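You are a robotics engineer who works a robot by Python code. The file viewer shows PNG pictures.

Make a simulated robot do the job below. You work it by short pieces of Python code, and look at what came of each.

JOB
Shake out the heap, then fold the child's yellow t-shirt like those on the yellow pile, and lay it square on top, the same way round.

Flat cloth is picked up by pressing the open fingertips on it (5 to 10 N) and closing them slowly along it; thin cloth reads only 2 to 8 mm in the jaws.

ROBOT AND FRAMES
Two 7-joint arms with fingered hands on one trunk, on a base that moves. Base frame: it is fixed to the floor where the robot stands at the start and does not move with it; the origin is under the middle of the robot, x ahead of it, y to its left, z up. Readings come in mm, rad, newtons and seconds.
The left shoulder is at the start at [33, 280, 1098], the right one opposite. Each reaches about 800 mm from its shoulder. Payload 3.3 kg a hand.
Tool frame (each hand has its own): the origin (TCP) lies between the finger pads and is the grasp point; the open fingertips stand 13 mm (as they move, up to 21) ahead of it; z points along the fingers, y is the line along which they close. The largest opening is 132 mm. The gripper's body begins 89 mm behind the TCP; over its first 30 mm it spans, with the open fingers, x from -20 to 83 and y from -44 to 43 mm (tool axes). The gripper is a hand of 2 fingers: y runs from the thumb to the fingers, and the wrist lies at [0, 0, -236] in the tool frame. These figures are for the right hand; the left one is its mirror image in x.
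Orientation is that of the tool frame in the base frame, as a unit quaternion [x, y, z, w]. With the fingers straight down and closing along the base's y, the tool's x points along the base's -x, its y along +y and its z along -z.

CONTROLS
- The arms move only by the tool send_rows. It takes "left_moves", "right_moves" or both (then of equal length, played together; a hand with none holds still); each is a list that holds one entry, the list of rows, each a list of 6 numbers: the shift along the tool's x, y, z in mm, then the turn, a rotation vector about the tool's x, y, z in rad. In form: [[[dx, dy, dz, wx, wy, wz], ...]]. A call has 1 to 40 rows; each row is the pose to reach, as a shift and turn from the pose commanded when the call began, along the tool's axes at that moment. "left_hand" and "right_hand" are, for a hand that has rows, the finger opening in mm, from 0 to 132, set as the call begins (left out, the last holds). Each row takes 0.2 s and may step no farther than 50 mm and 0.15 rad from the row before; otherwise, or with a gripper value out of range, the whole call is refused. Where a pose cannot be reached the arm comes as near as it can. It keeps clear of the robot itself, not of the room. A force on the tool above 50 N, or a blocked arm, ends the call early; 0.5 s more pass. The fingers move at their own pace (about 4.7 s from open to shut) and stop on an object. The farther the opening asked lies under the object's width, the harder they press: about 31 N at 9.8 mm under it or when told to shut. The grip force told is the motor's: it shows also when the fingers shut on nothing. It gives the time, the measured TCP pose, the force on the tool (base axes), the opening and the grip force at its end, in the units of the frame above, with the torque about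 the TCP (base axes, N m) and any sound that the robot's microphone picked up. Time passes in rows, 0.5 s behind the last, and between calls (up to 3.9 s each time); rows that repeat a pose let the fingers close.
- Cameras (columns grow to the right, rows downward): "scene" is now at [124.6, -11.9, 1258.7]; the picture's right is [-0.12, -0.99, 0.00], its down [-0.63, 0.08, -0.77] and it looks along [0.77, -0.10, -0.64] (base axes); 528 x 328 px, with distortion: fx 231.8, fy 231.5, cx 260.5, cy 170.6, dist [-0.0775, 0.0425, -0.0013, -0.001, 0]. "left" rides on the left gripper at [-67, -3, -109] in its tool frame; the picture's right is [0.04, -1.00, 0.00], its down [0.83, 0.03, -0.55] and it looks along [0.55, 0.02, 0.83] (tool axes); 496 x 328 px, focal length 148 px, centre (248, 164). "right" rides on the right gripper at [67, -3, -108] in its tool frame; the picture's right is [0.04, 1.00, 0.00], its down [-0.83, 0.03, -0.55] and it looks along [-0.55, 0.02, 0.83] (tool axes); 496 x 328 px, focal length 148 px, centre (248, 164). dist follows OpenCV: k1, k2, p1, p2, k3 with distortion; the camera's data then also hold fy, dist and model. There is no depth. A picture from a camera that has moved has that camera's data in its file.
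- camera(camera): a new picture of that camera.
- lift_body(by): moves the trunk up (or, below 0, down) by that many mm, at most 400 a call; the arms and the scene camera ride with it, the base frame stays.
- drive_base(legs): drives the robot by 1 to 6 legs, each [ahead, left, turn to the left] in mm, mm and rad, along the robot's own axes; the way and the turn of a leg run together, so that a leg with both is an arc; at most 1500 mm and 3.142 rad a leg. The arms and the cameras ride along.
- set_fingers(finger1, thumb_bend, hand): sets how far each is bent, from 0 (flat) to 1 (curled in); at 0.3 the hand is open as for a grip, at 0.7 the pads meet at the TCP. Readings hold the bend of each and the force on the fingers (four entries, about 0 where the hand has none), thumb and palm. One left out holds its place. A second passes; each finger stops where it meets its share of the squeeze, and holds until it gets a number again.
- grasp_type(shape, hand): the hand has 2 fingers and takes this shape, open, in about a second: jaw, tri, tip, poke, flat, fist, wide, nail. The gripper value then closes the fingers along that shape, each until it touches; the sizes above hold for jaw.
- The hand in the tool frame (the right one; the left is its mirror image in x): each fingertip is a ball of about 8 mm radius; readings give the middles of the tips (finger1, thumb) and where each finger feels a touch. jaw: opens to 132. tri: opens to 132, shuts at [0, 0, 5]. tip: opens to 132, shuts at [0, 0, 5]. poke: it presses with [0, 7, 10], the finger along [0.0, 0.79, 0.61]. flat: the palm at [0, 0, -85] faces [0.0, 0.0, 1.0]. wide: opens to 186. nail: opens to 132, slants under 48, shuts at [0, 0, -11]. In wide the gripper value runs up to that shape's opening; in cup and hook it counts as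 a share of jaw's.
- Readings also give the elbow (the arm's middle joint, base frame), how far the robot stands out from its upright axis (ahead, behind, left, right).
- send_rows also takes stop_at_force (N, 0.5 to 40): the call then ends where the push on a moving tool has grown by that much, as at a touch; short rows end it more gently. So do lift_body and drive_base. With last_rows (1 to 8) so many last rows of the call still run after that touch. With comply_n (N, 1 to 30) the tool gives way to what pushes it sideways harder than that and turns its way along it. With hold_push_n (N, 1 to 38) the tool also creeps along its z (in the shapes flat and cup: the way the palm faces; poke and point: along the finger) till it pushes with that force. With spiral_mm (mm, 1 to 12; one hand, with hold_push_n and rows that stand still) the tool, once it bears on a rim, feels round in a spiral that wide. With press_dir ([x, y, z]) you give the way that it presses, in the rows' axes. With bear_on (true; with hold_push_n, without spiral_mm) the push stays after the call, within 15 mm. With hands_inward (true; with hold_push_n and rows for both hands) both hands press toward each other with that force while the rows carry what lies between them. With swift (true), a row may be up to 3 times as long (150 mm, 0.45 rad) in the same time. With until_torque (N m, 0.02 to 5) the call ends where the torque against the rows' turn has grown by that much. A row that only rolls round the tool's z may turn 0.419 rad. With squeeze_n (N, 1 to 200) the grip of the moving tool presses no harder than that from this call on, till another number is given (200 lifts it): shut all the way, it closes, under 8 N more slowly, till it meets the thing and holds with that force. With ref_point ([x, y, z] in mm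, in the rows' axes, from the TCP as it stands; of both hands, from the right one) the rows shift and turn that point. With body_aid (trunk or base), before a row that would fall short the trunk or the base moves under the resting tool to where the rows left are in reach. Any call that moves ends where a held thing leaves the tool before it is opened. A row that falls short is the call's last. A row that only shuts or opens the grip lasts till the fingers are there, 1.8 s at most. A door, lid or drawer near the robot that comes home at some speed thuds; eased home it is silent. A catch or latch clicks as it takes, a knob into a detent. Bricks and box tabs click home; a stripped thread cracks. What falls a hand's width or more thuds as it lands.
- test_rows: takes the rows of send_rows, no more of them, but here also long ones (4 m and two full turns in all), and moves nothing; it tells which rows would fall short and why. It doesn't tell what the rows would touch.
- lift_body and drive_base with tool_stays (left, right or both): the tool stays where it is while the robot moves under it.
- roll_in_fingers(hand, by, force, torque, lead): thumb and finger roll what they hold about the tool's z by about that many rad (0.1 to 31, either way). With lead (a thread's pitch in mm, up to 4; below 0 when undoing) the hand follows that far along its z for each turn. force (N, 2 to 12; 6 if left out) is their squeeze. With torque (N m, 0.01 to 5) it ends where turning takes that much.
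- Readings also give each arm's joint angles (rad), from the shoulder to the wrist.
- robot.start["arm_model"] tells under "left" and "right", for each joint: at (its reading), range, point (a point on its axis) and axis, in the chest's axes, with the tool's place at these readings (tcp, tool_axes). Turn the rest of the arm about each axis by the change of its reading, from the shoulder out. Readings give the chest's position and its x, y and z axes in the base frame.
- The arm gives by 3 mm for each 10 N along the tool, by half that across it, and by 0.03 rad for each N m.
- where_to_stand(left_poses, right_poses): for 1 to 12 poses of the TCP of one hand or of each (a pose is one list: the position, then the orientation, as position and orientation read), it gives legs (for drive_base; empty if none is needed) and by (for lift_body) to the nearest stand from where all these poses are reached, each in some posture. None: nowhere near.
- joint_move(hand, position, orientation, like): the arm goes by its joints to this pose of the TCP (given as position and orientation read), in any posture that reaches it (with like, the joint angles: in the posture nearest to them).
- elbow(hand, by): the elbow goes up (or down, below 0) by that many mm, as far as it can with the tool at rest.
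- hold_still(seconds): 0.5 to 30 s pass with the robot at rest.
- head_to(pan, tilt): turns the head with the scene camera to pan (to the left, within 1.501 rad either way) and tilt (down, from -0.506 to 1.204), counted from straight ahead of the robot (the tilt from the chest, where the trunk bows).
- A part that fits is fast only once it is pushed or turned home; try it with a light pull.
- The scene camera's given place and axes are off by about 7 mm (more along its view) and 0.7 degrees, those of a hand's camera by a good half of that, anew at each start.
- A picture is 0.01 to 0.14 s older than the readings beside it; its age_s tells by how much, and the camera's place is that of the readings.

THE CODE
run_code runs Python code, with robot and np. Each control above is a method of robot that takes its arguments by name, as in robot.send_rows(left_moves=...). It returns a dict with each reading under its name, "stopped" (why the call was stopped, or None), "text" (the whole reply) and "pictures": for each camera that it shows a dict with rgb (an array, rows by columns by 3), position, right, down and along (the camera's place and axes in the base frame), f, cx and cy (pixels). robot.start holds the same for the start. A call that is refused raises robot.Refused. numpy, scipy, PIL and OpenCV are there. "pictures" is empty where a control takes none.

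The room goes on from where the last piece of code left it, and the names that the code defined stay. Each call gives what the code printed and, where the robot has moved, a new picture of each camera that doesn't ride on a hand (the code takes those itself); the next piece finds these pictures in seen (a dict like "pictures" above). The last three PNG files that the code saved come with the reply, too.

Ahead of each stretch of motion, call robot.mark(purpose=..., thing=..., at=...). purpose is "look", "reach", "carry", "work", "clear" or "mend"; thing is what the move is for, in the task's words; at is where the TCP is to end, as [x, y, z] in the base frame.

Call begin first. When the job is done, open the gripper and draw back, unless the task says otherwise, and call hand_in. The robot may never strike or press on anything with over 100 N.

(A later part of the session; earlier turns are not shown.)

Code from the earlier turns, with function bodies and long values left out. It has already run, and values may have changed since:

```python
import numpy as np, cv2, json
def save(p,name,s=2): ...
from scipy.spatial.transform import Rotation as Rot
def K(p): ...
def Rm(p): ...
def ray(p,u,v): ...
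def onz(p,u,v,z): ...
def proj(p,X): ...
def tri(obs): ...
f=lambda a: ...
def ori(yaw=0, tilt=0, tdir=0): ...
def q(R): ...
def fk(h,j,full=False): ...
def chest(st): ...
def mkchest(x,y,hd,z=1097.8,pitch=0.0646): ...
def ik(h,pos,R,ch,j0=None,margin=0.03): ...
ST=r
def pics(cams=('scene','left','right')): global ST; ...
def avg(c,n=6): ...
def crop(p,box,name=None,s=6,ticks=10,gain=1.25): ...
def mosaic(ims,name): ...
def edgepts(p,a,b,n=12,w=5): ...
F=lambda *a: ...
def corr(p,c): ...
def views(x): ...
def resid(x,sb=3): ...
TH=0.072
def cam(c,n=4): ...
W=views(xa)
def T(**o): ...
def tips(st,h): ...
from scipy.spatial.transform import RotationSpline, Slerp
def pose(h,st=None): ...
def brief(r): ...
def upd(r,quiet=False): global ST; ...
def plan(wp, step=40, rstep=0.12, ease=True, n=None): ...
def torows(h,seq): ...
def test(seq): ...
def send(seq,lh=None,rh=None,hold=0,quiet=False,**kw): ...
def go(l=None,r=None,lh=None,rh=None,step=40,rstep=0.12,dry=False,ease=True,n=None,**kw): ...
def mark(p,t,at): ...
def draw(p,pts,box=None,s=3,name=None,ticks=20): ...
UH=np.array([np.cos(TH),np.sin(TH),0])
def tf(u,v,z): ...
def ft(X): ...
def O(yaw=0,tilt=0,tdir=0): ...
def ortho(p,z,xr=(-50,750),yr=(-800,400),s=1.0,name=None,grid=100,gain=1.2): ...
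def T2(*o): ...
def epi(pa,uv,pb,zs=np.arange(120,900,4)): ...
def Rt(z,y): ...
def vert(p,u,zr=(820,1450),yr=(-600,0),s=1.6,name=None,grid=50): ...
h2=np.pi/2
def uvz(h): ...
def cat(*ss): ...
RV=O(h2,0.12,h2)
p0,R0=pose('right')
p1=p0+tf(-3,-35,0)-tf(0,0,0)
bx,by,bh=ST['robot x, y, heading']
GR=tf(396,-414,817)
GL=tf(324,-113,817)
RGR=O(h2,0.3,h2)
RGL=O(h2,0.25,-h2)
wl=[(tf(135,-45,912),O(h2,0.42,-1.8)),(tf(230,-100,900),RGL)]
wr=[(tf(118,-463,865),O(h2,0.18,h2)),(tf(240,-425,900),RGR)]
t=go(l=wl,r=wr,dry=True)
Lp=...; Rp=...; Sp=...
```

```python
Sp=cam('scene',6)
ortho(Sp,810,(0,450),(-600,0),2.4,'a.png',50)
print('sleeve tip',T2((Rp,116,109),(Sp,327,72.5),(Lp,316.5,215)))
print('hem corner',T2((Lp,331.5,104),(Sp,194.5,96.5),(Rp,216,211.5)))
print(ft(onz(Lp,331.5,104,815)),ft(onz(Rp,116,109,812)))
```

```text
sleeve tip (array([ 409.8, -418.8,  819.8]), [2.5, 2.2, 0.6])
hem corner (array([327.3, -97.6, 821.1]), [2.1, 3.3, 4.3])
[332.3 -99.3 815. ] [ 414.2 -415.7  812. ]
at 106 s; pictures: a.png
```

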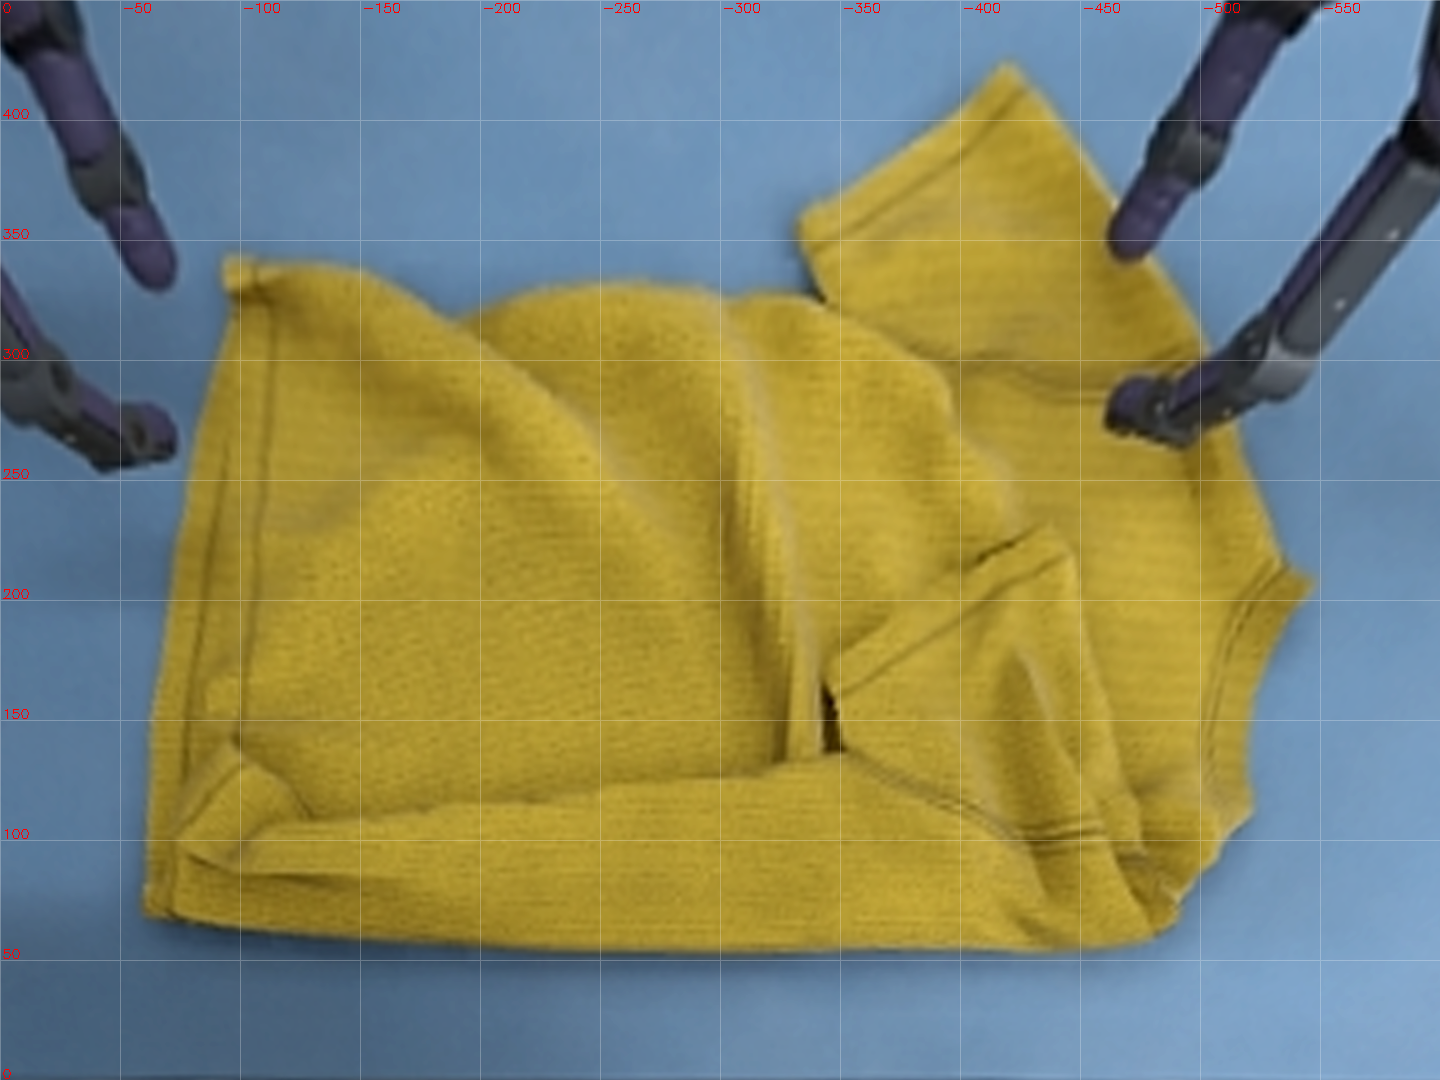

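```python
GR=tf(393,-421,817); GL=tf(312,-118,817)
wl=[(GL+[0,0,42]-UH*4,RGL),(GL,RGL)]; wr=[(GR+[0,0,42]-UH*4,RGR),(GR,RGR)]
seq=plan({'left':wl,'right':wr},step=28); t=test(seq)
if 'every row is in reach' in t['text']:
    mark('reach','far sleeve and far hem corner of the t-shirt',GR)
    r=send(seq); print(uvz('left'),uvz('right'))
    Rp=cam('right',2); Lp=cam('left',2); mosaic([crop(Lp,(150,80,350,230),s=4),crop(Rp,(150,80,350,230),s=4)],'a.png')
```

```text
TEST n=9: every row is in reach
left fingertips at the last pose, as now bent (base frame): [[708.0, -68.0, 811.0], [764.0, -64.0, 812.0]]
right fingertips at the last pose, as now bent (base frame): [[809.0, -361.0, 812.0], [866.0, -357.0, 812.0]]
t=109.4 stopped=None base=[287.7, -219.3, 0.079] chestz=1118
 left p=[736.5, -64.9, 816.1] F=[0.1, -0.3, 0.4] gap=40.7 grip=0.1 j=[1.79, 0.3, -1.88, 1.4, -1.1, 0.31, -0.43]
 right p=[837.1, -360.6, 816.6] F=[0.2, 0.2, 0.2] gap=40.3 grip=0.0 j=[1.77, 0.22, -2.08, 0.84, -1.07, 0.65, -0.8]
 left joints allow a turn about the tool's z of: [2.967, -3.491]
 right joints allow a turn about the tool's z of: [4.189, -2.618]
[ 312.9 -117.7  816.1] [ 392.  -419.9  816.6]
at 109 s; pictures: scene, a.png
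```

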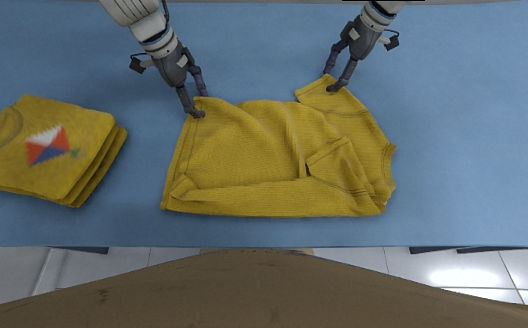

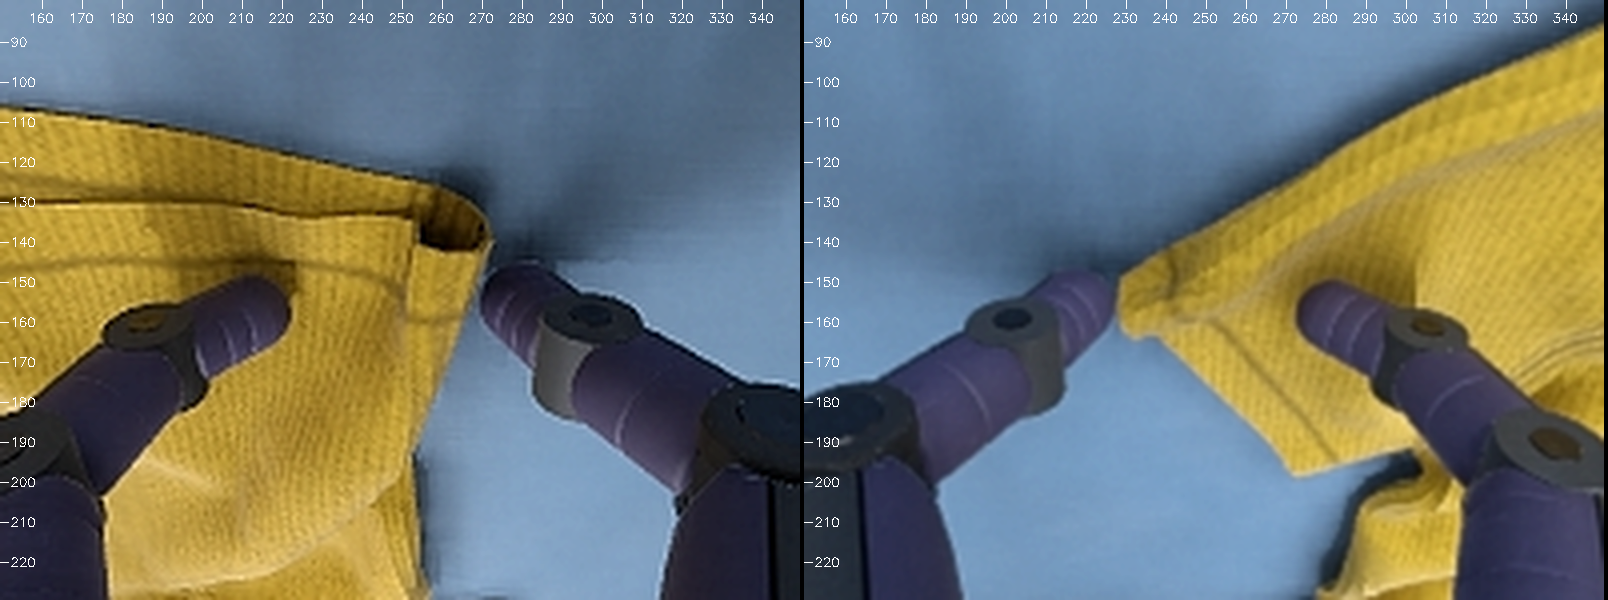

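```python
mark('work','pinch the far side of the t-shirt',GR)
r=send({'left':[pose('left')]*3,'right':[pose('right')]*3},hold_push_n=5); print(uvz('left'),uvz('right'))
r=send({'left':[pose('left')]*11,'right':[pose('right')]*11},lh=0,rh=0,hold_push_n=5); print(uvz('left'),uvz('right'))
Rp=cam('right',2); Lp=cam('left',2); mosaic([crop(Lp,(150,80,350,230),s=4),crop(Rp,(150,80,350,230),s=4)],'a.png')
Sp=cam('scene',3); ortho(Sp,810,(0,480),(-600,0),2.2,'b.png',50)
```

```text
t=110.5 stopped=None base=[287.7, -219.3, 0.079] chestz=1118
 left p=[736.3, -65.1, 815.3] F=[0.0, -0.2, 5.0] gap=40.1 grip=0.1 j=[1.78, 0.29, -1.89, 1.39, -1.1, 0.31, -0.43]
 right p=[837.1, -359.3, 815.0] F=[-0.9, -0.6, 7.7] gap=41.0 grip=0.1 j=[1.76, 0.21, -2.09, 0.82, -1.06, 0.66, -0.8]
 left joints allow a turn about the tool's z of: [2.967, -3.491]
 right joints allow a turn about the tool's z of: [4.189, -2.618]
[ 312.7 -117.9  815.3] [ 392.1 -418.6  815. ]
t=114.9 stopped=None base=[287.7, -219.3, 0.079] chestz=1118
 left p=[736.6, -65.9, 815.8] F=[0.6, 0.1, 5.9] gap=0.0 grip=31.3 j=[1.78, 0.3, -1.88, 1.39, -1.1, 0.31, -0.43]
 right p=[836.5, -358.9, 813.8] F=[-1.1, -0.4, 5.3] gap=5.8 grip=31.0 j=[1.76, 0.21, -2.09, 0.82, -1.06, 0.66, -0.8]
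 left joints allow a turn about the tool's z of: [2.967, -3.491]
 right joints allow a turn about the tool's z of: [4.189, -2.618]
[ 313.  -118.7  815.8] [ 391.5 -418.1  813.8]
at 115 s; pictures: scene, a.png, b.png
```

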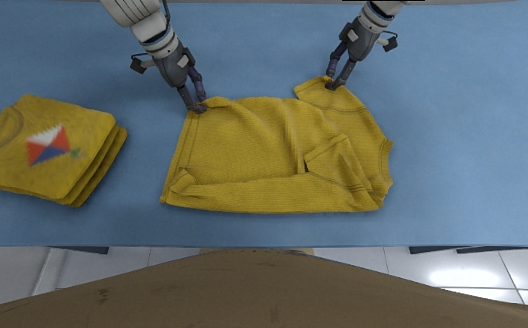

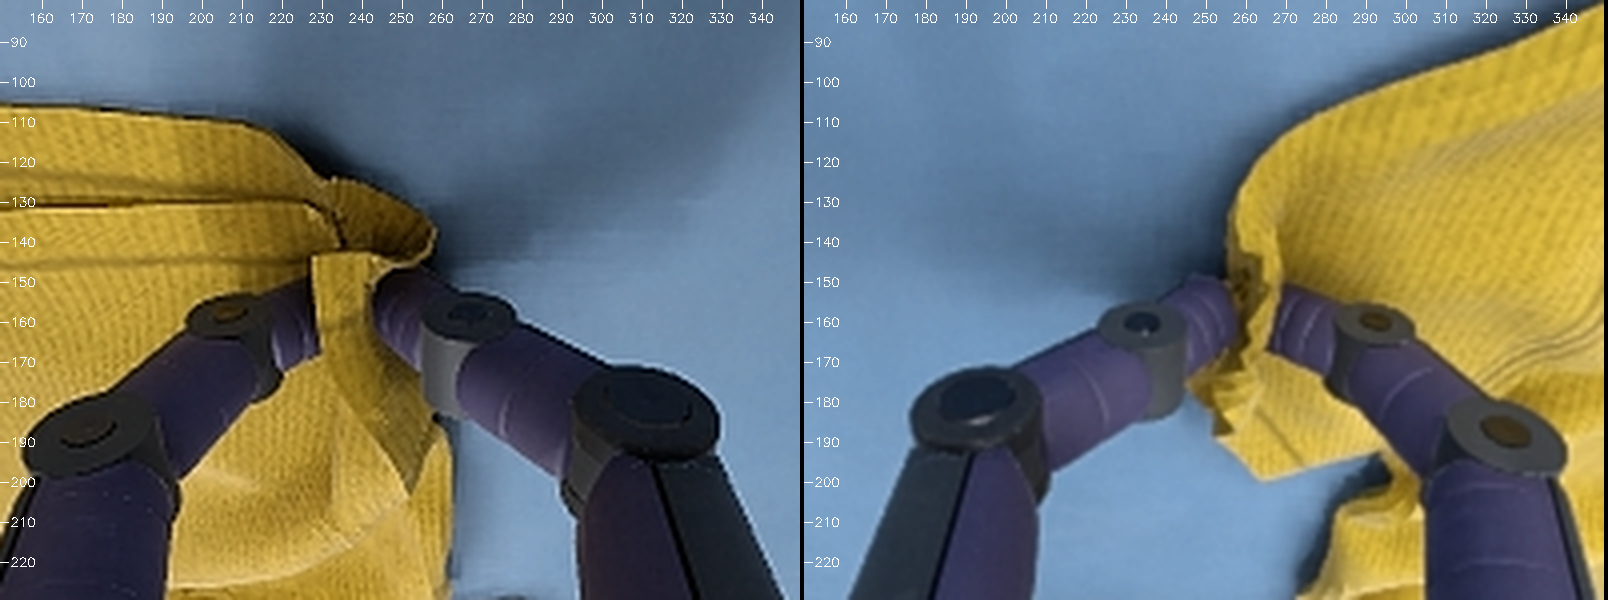

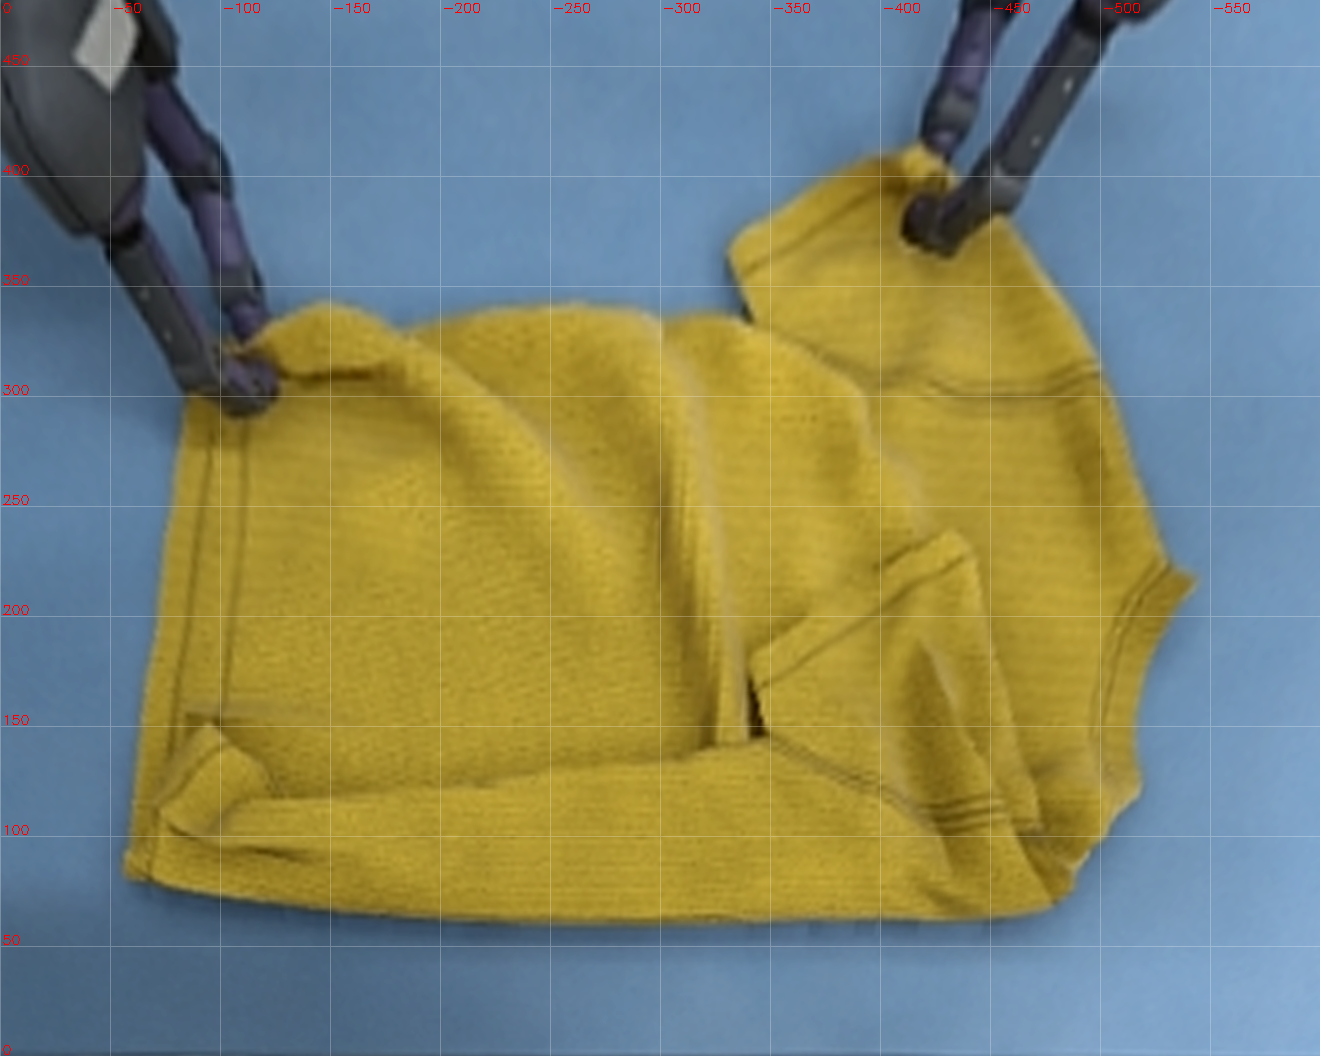

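```python
mark('work','draw the far side of the t-shirt straight',tf(309,-86,830))
r=go(l=[(tf(312,-115,825),RGL),(tf(309,-86,830),RGL)],r=[(tf(391,-419,824),RGR),(tf(388,-421,830),RGR)],step=10); print(uvz('left'),uvz('right'))
Rp=cam('right',2); Lp=cam('left',2); save(Lp,'a.png',2); save(Rp,'c.png',2)
Sp=cam('scene',3); ortho(Sp,810,(0,480),(-600,0),2.2,'b.png',50)
```

```text
t=116.9 stopped=None base=[287.7, -219.3, 0.079] chestz=1118
 left p=[729.6, -33.2, 828.1] F=[0.1, -0.5, 0.5] gap=0.0 grip=13.6 j=[1.82, 0.4, -1.88, 1.48, -1.13, 0.31, -0.45]
 right p=[833.5, -362.1, 827.4] F=[0.1, 0.2, -0.4] gap=4.7 grip=13.9 j=[1.79, 0.26, -2.04, 0.91, -1.09, 0.61, -0.78]
 left joints allow a turn about the tool's z of: [2.793, -3.491]
 right joints allow a turn about the tool's z of: [4.189, -2.618]
[308.3 -85.6 828.1] [ 388.3 -421.1  827.4]
at 117 s; pictures: scene, a.png, c.png, b.png
```

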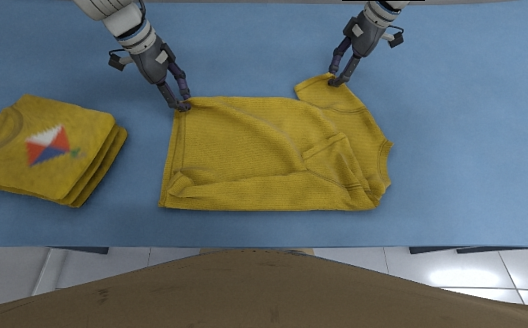

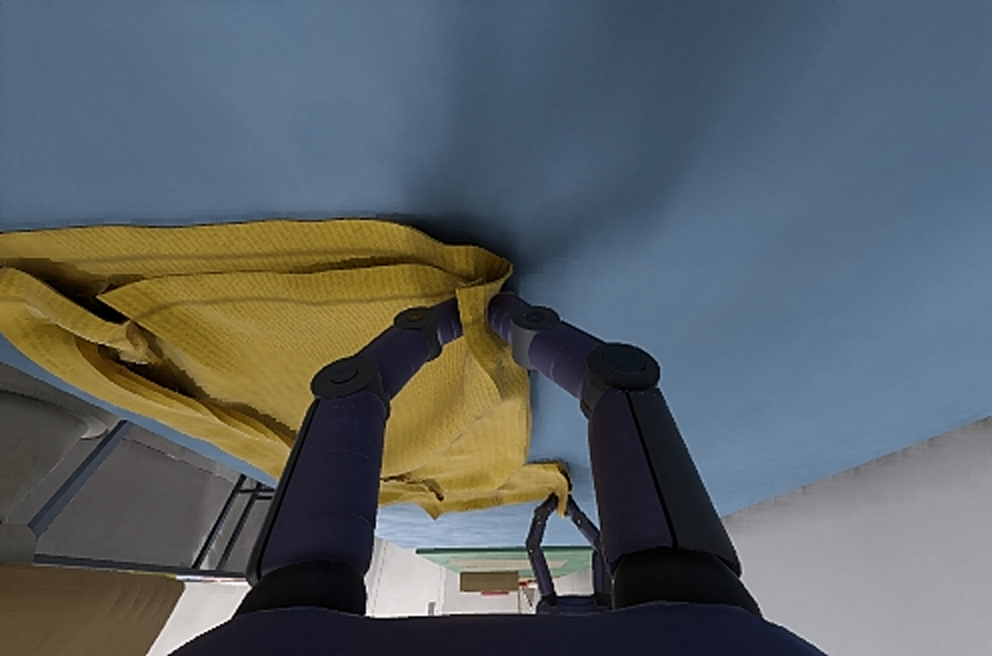

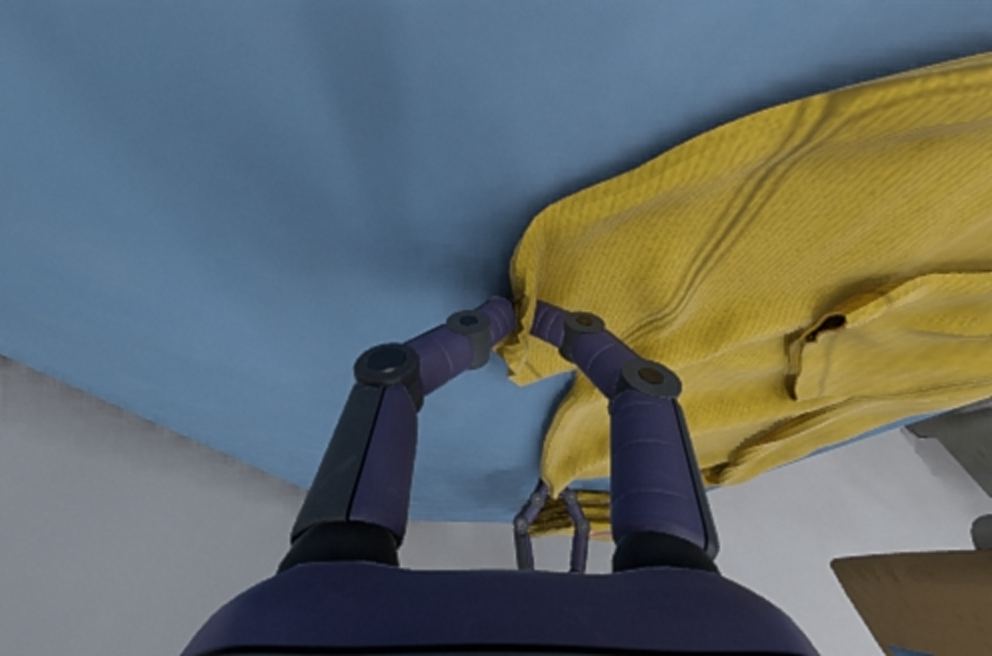

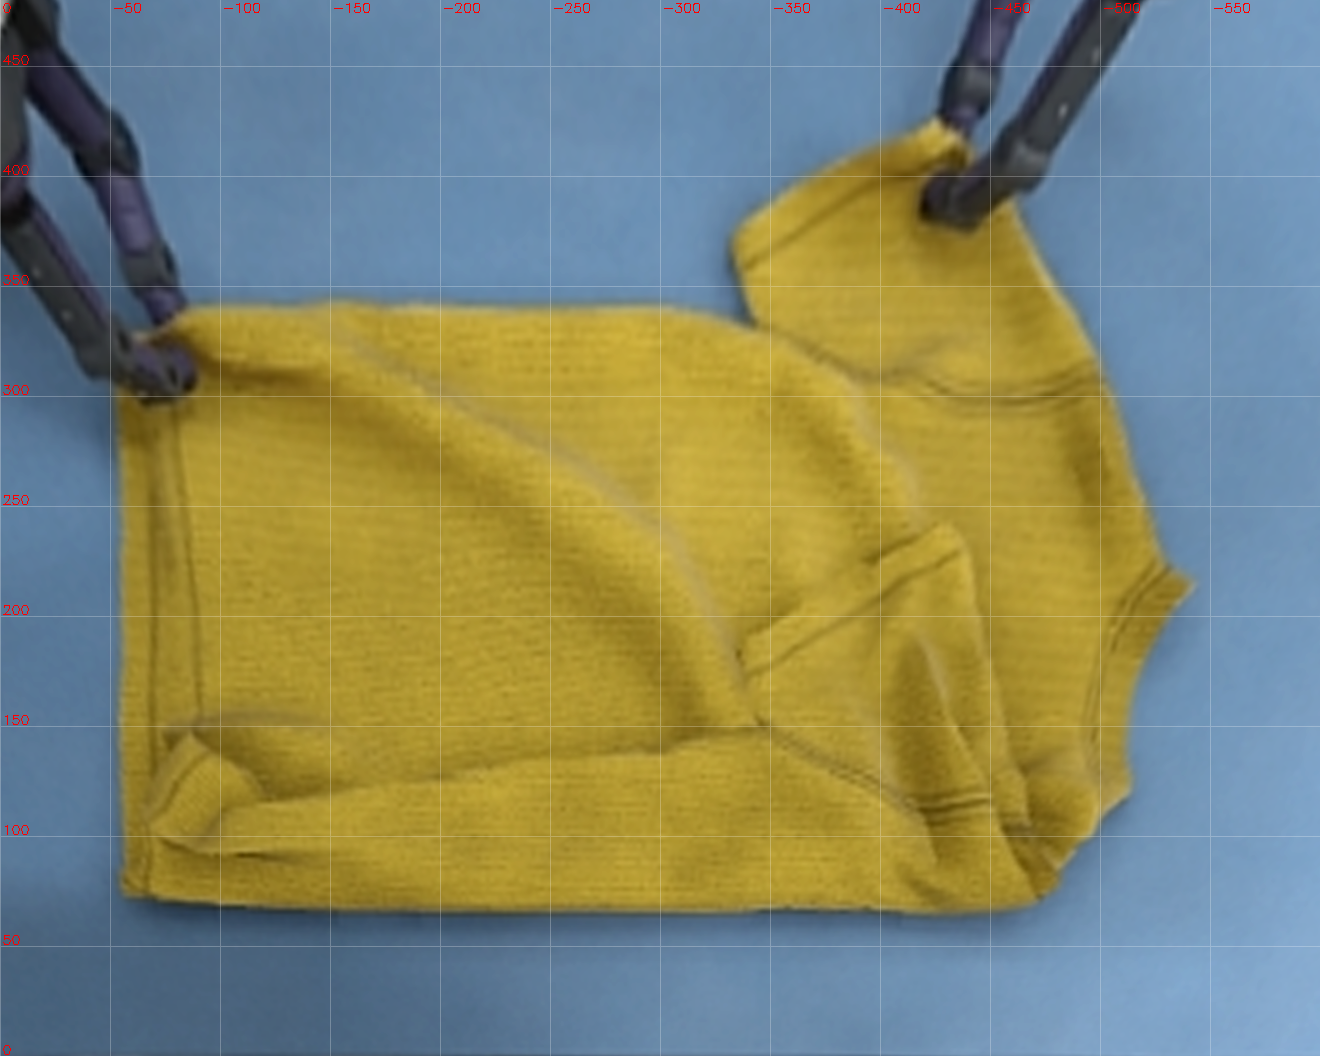

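```python
wl=[(tf(295,-85,842),O(h2,0.27,-1.4)),(tf(262,-85,850),O(h2,0.3,-1.1)),(tf(238,-85,842),O(h2,0.33,-0.9)),(tf(226,-85,830),O(h2,0.36,-0.8))]
wr=[(tf(345,-421,878),O(h2,0.3,1.4)),(tf(262,-421,900),O(h2,0.28,1.2)),(tf(185,-421,876),O(h2,0.26,1.0)),(tf(146,-421,840),O(h2,0.25,0.9))]
seq=plan({'left':wl,'right':wr},step=24); t=test(seq)
print([round(np.linalg.norm(a[0]-b[0])) for a,b in zip(seq['left'],seq['right'])])
if 'every row is in reach' in t['text']:
    mark('work','fold the far side of the t-shirt',wr[-1][0])
    r=send(seq); print(uvz('left'),uvz('right'))
    Rp=cam('right',2); Lp=cam('left',2); save(Lp,'a.png',2); save(Rp,'c.png',2)
    Sp=cam('scene',3); ortho(Sp,812,(0,400),(-600,0),2.4,'b.png',50)
```

```text
TEST n=14: every row is in reach
left fingertips at the last pose, as now bent (base frame): [[637.0, -41.0, 822.0], [653.0, -39.0, 827.0]]
right fingertips at the last pose, as now bent (base frame): [[577.0, -380.0, 833.0], [593.0, -379.0, 836.0]]
[344, 343, 342, 341, 340, 340, 340, 340, 340, 341, 342, 343, 345, 346]
t=121.3 stopped=None base=[287.7, -219.3, 0.079] chestz=1118
 left p=[647.2, -38.1, 829.7] F=[0.3, -0.6, 0.5] gap=0.0 grip=13.5 j=[1.81, 0.61, -1.81, 2.21, -1.12, -0.21, -0.01]
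 right p=[591.5, -379.3, 839.4] F=[0.0, 0.4, 0.0] gap=4.9 grip=14.5 j=[2.35, 0.4, -2.45, 2.51, -0.59, -0.17, 0.24]
 left joints allow a turn about the tool's z of: [2.967, -2.967]
 right joints allow a turn about the tool's z of: [2.618, -3.142]
[225.8 -84.6 829.7] [ 145.7 -420.9  839.4]
at 121 s; pictures: scene, a.png, c.png, b.png
```

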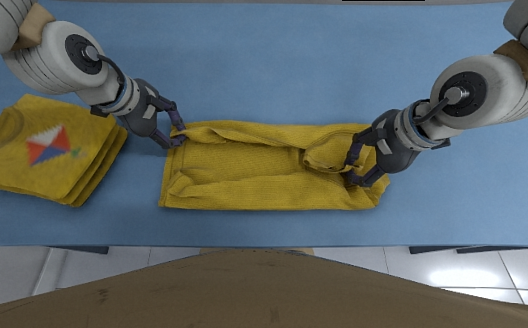

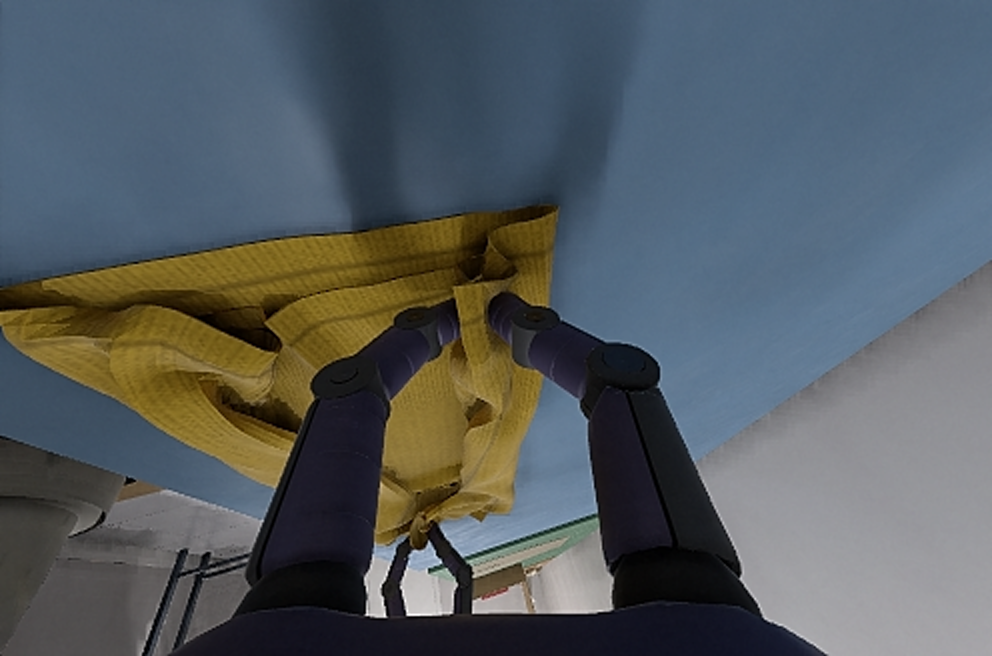

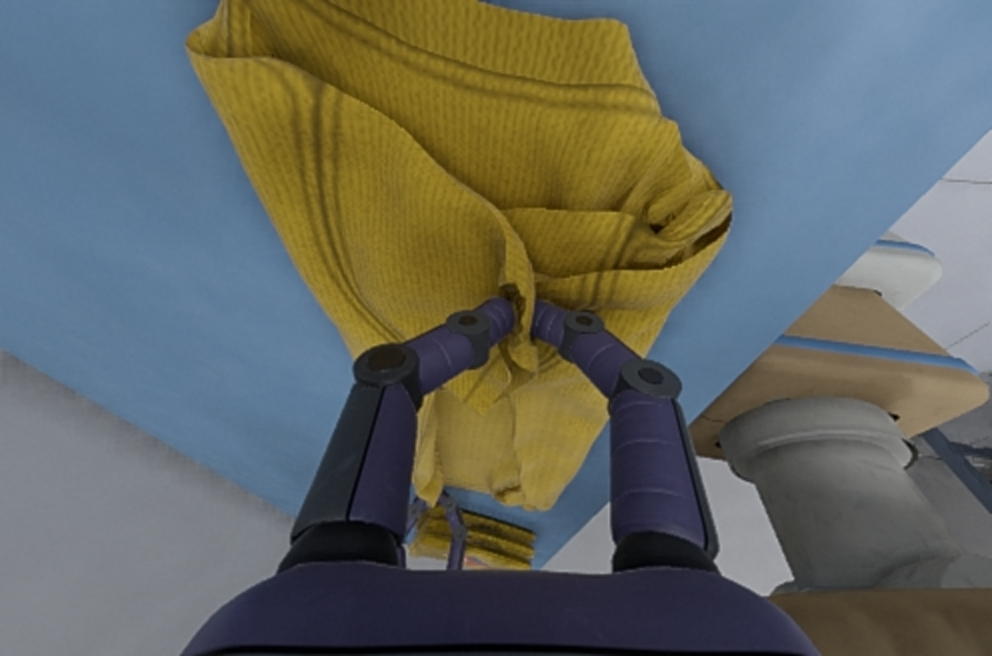

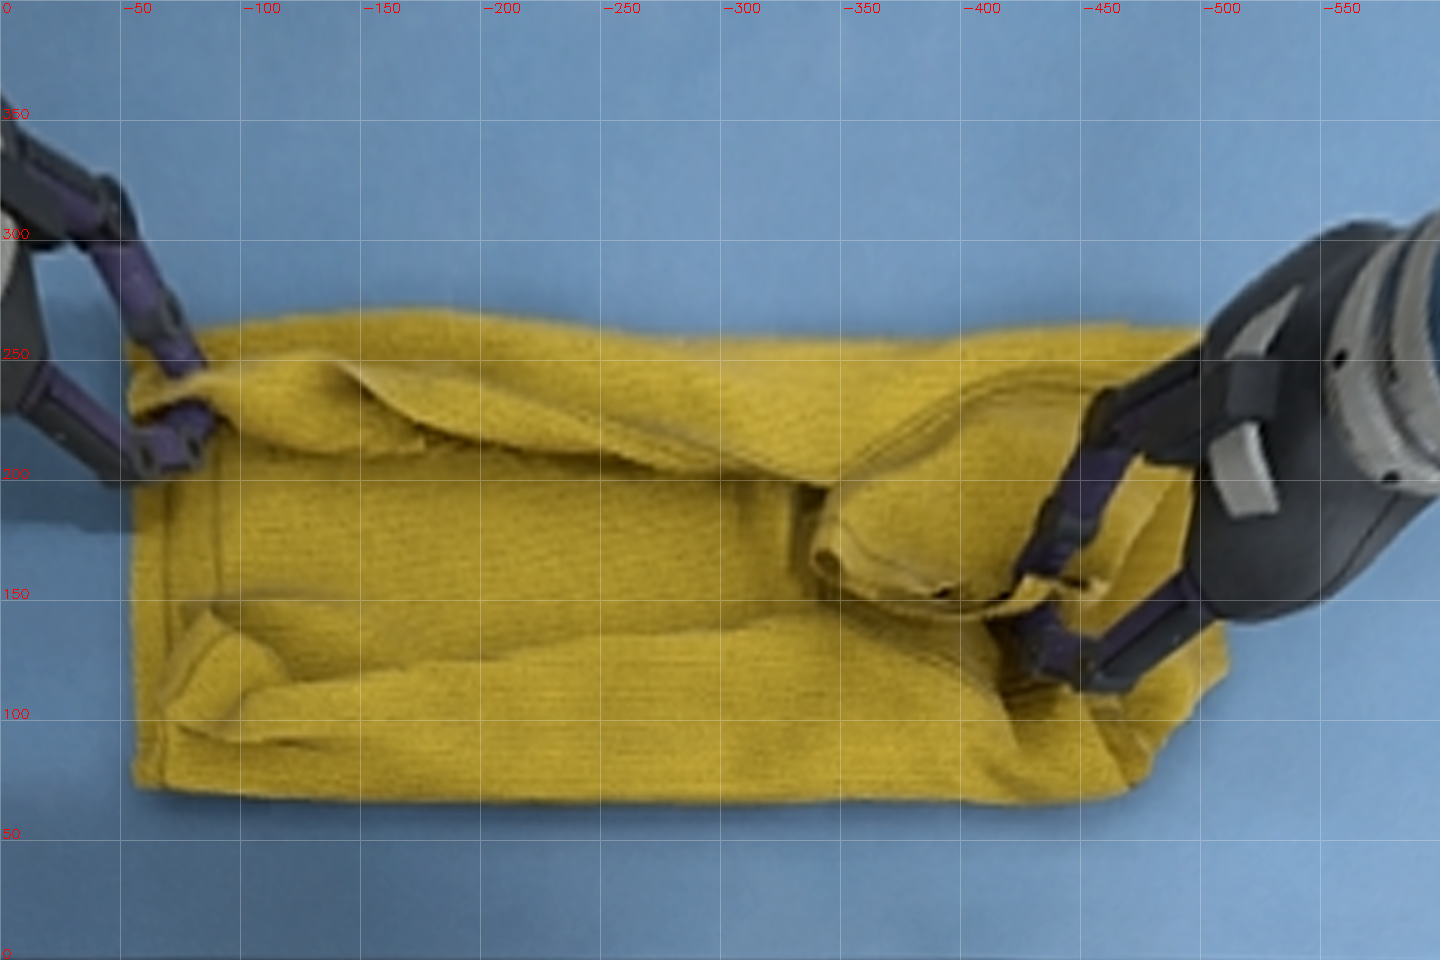

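```python
pL,RL=pose('left'); pR,RR=pose('right')
dd=lambda u,v,z: tf(u,v,z)-tf(0,0,0)
pL1=pL+dd(-5,0,-4); pR1=pR+dd(0,0,-5)
RL2=O(h2,0.28,-1.1); RR2=O(h2,0.15,1.3)
sl=Slerp([0,1],Rot.from_matrix([RL,RL2])); sr=Slerp([0,1],Rot.from_matrix([RR,RR2]))
A=(0.15,0.45,0.8,1)
seq={'left':[(pL1,RL)]*6+[(pL1+dd(-8*a,12*a,80*a),sl(a).as_matrix()) for a in A],'right':[(pR1,RR)]*6+[(pR1+dd(15*a,-15*a,85*a),sr(a).as_matrix()) for a in A]}
t=test(seq)
if 'every row is in reach' in t['text']:
    mark('clear','far flap of the t-shirt',seq['right'][-1][0])
    r=send(seq,lh=40,rh=40)
    Rp=cam('right',3); Lp=cam('left',3); save(Lp,'a.png',2); save(Rp,'c.png',2)
    Sp=cam('scene',4); ortho(Sp,814,(0,400),(-600,0),2.4,'b.png',50)
print('wall',[ft(onz(W['L'],f(u),f(v),0)) for u,v in[(492,312),(570,520),(645,700)]],[ft(onz(W['R'],f(u),f(v),0)) for u,v in[(1265,0),(1150,260)]],'leg foot',ft(onz(W['R'],f(1056),f(288),0)),ft(onz(W['R'],f(435),f(308),0)),'base corners',[ft(onz(W['R'],f(u),f(v),250)) for u,v in[(745,170),(990,170)]])
```

```text
TEST n=10: every row is in reach
left fingertips at the last pose, as now bent (base frame): [[622.0, -29.0, 900.0], [639.0, -28.0, 902.0]]
right fingertips at the last pose, as now bent (base frame): [[592.0, -394.0, 915.0], [609.0, -393.0, 916.0]]
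t=123.9 stopped=None base=[287.7, -219.3, 0.079] chestz=1118
 left p=[633.5, -26.6, 906.1] F=[0.1, -0.6, 0.4] gap=41.0 grip=0.1 j=[2.01, 0.66, -1.7, 2.18, -1.22, 0.19, -0.01]
 right p=[606.9, -393.4, 920.0] F=[0.0, 0.3, -0.2] gap=40.9 grip=0.1 j=[2.46, 0.6, -2.15, 2.36, -0.9, 0.36, 0.18]
 left joints allow a turn about the tool's z of: [2.967, -2.967]
 right joints allow a turn about the tool's z of: [2.793, -3.142]
wall [array([-116.8,  721.2,    0. ]), array([-753.8,  740.5,    0. ]), array([-1775.1,   737.9,     0. ])] [array([-429.9,  752.5,    0. ]), array([  6.1, 743.5,   0. ])] leg foot [ 62.5 537.9   0. ] [   63.3 -1040.5     0. ] base corners [array([-189.7, -234.4,  250. ]), array([-176.9,  195.1,  250. ])]
at 124 s; pictures: scene, a.png, c.png, b.png
```

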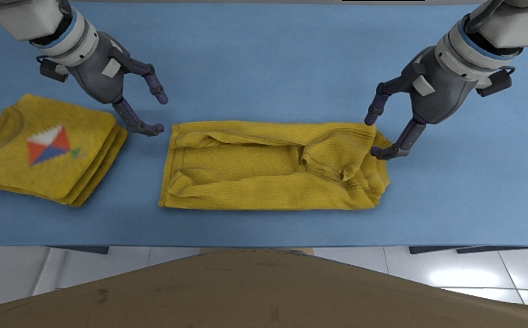

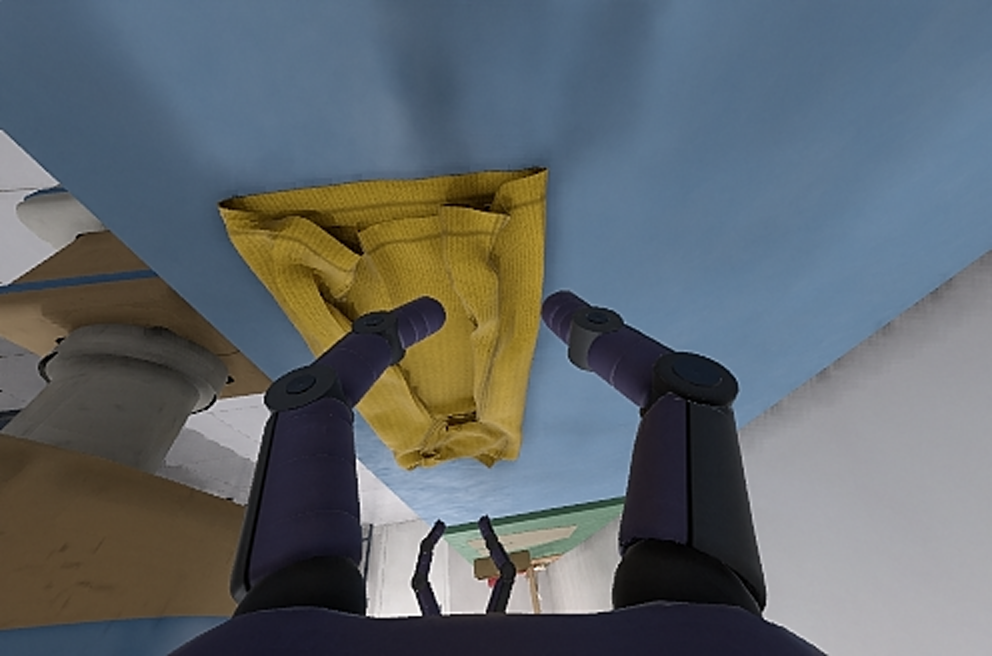

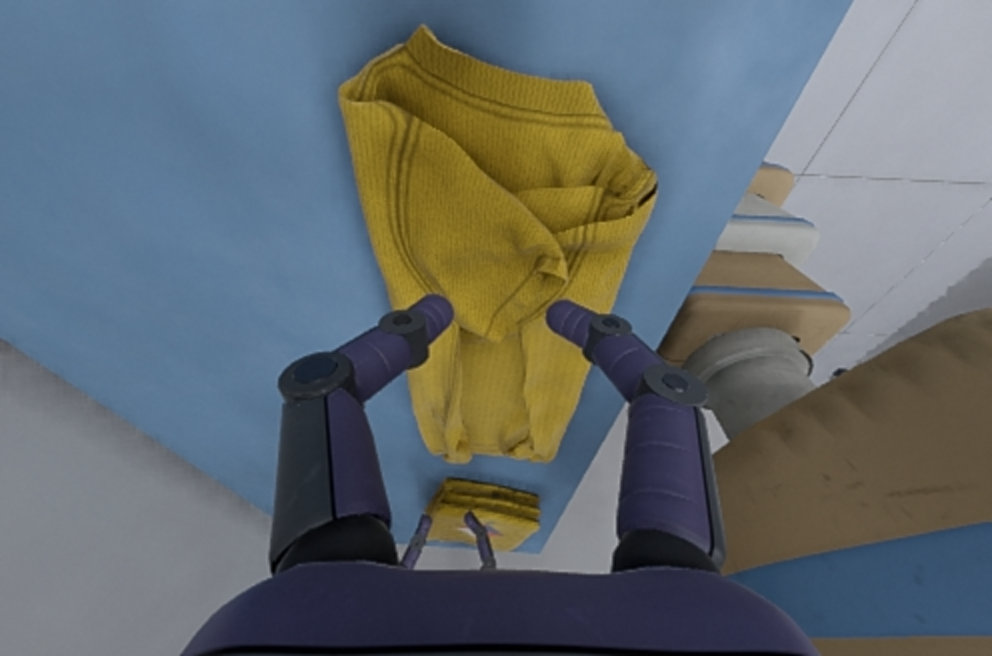

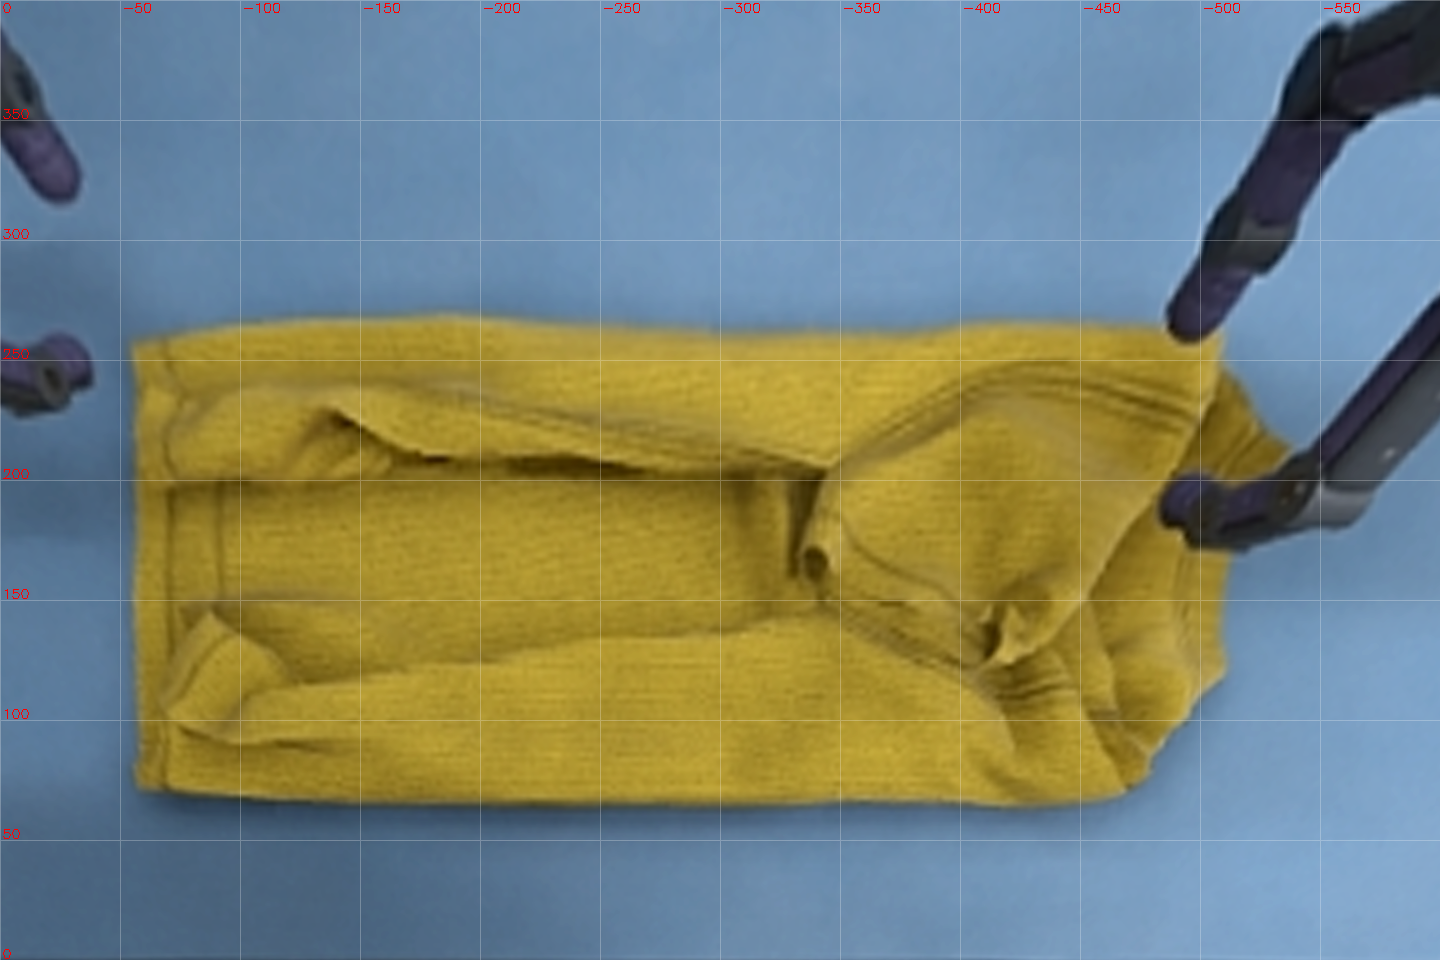

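```python
def base_now():
    x,y,h=ST['robot x, y, heading']; u,v,_=ft([x,y,0]); return np.array([u,v,h-TH])
def remap(wp,B):
    # poses planned for base B (table frame) -> same arm poses at the present base
    b0=base_now(); Rz=Rot.from_rotvec([0,0,b0[2]-B[2]]).as_matrix()
    return [(Rz@(p-tf(B[0],B[1],0))+tf(b0[0],b0[1],0),Rz@R) for p,R in wp]
def legto(B):
    b0=base_now(); dth=B[2]-b0[2]; d=np.array(B[:2])-b0[:2]; a=b0[2]+dth/2
    k=1 if abs(dth)<1e-4 else (dth/2)/np.sin(dth/2)
    return [float(k*(d[0]*np.cos(a)+d[1]*np.sin(a))),float(k*(-d[0]*np.sin(a)+d[1]*np.cos(a))),float(dth)]
pi=np.pi; RP=O(pi)
B1=[-146,-239,0.44]
L_=[(tf(92,-70,890),RP)]; R2=[(tf(236,-70,890),RP)]
print(base_now(),legto(B1))
go(l=remap(L_,B1),r=remap(R2,B1),dry=True)
La=L_+[(tf(92,-70,817),RP),(tf(92,-105,900),RP),(tf(92,-135,845),RP),(tf(92,-135,817),RP)]
Ra=R2+[(tf(236,-70,817),RP),(tf(236,-105,900),RP),(tf(236,-135,845),RP),(tf(236,-135,817),RP)]
go(l=remap(La,B1),r=remap(Ra,B1),dry=True,step=49,rstep=0.149)
```

```text
[-145.8   -239.4      0.007] [-0.10720348330200259, 0.43779189423224296, 0.433]
TEST n=11: right hand would fall short: row 10 (row 10: the arm would meet the robot's body; short by 6.0 mm and 0.035 rad; another posture of the arm reaches the last pose; with body_aid the robot looks for a place from which the rows are in reach)
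left fingertips at the last pose, as now bent (base frame): [[560.0, -172.0, 885.0], [580.0, -119.0, 886.0]]
right fingertips at the last pose, as now bent (base frame): [[695.0, -223.0, 885.0], [715.0, -169.0, 886.0]]
TEST n=15: right hand would fall short: row 9 (row 9: the arm would meet the robot's body; short by 5.0 mm and 0.052 rad; another posture of the arm reaches the last pose; with body_aid the robot looks for a place from which the rows are in reach)
left fingertips at the last pose, as now bent (base frame): [[537.0, -233.0, 812.0], [557.0, -179.0, 813.0]]
right fingertips at the last pose, as now bent (base frame): [[673.0, -284.0, 812.0], [693.0, -230.0, 813.0]]
at 124 s; pictures: scene
```

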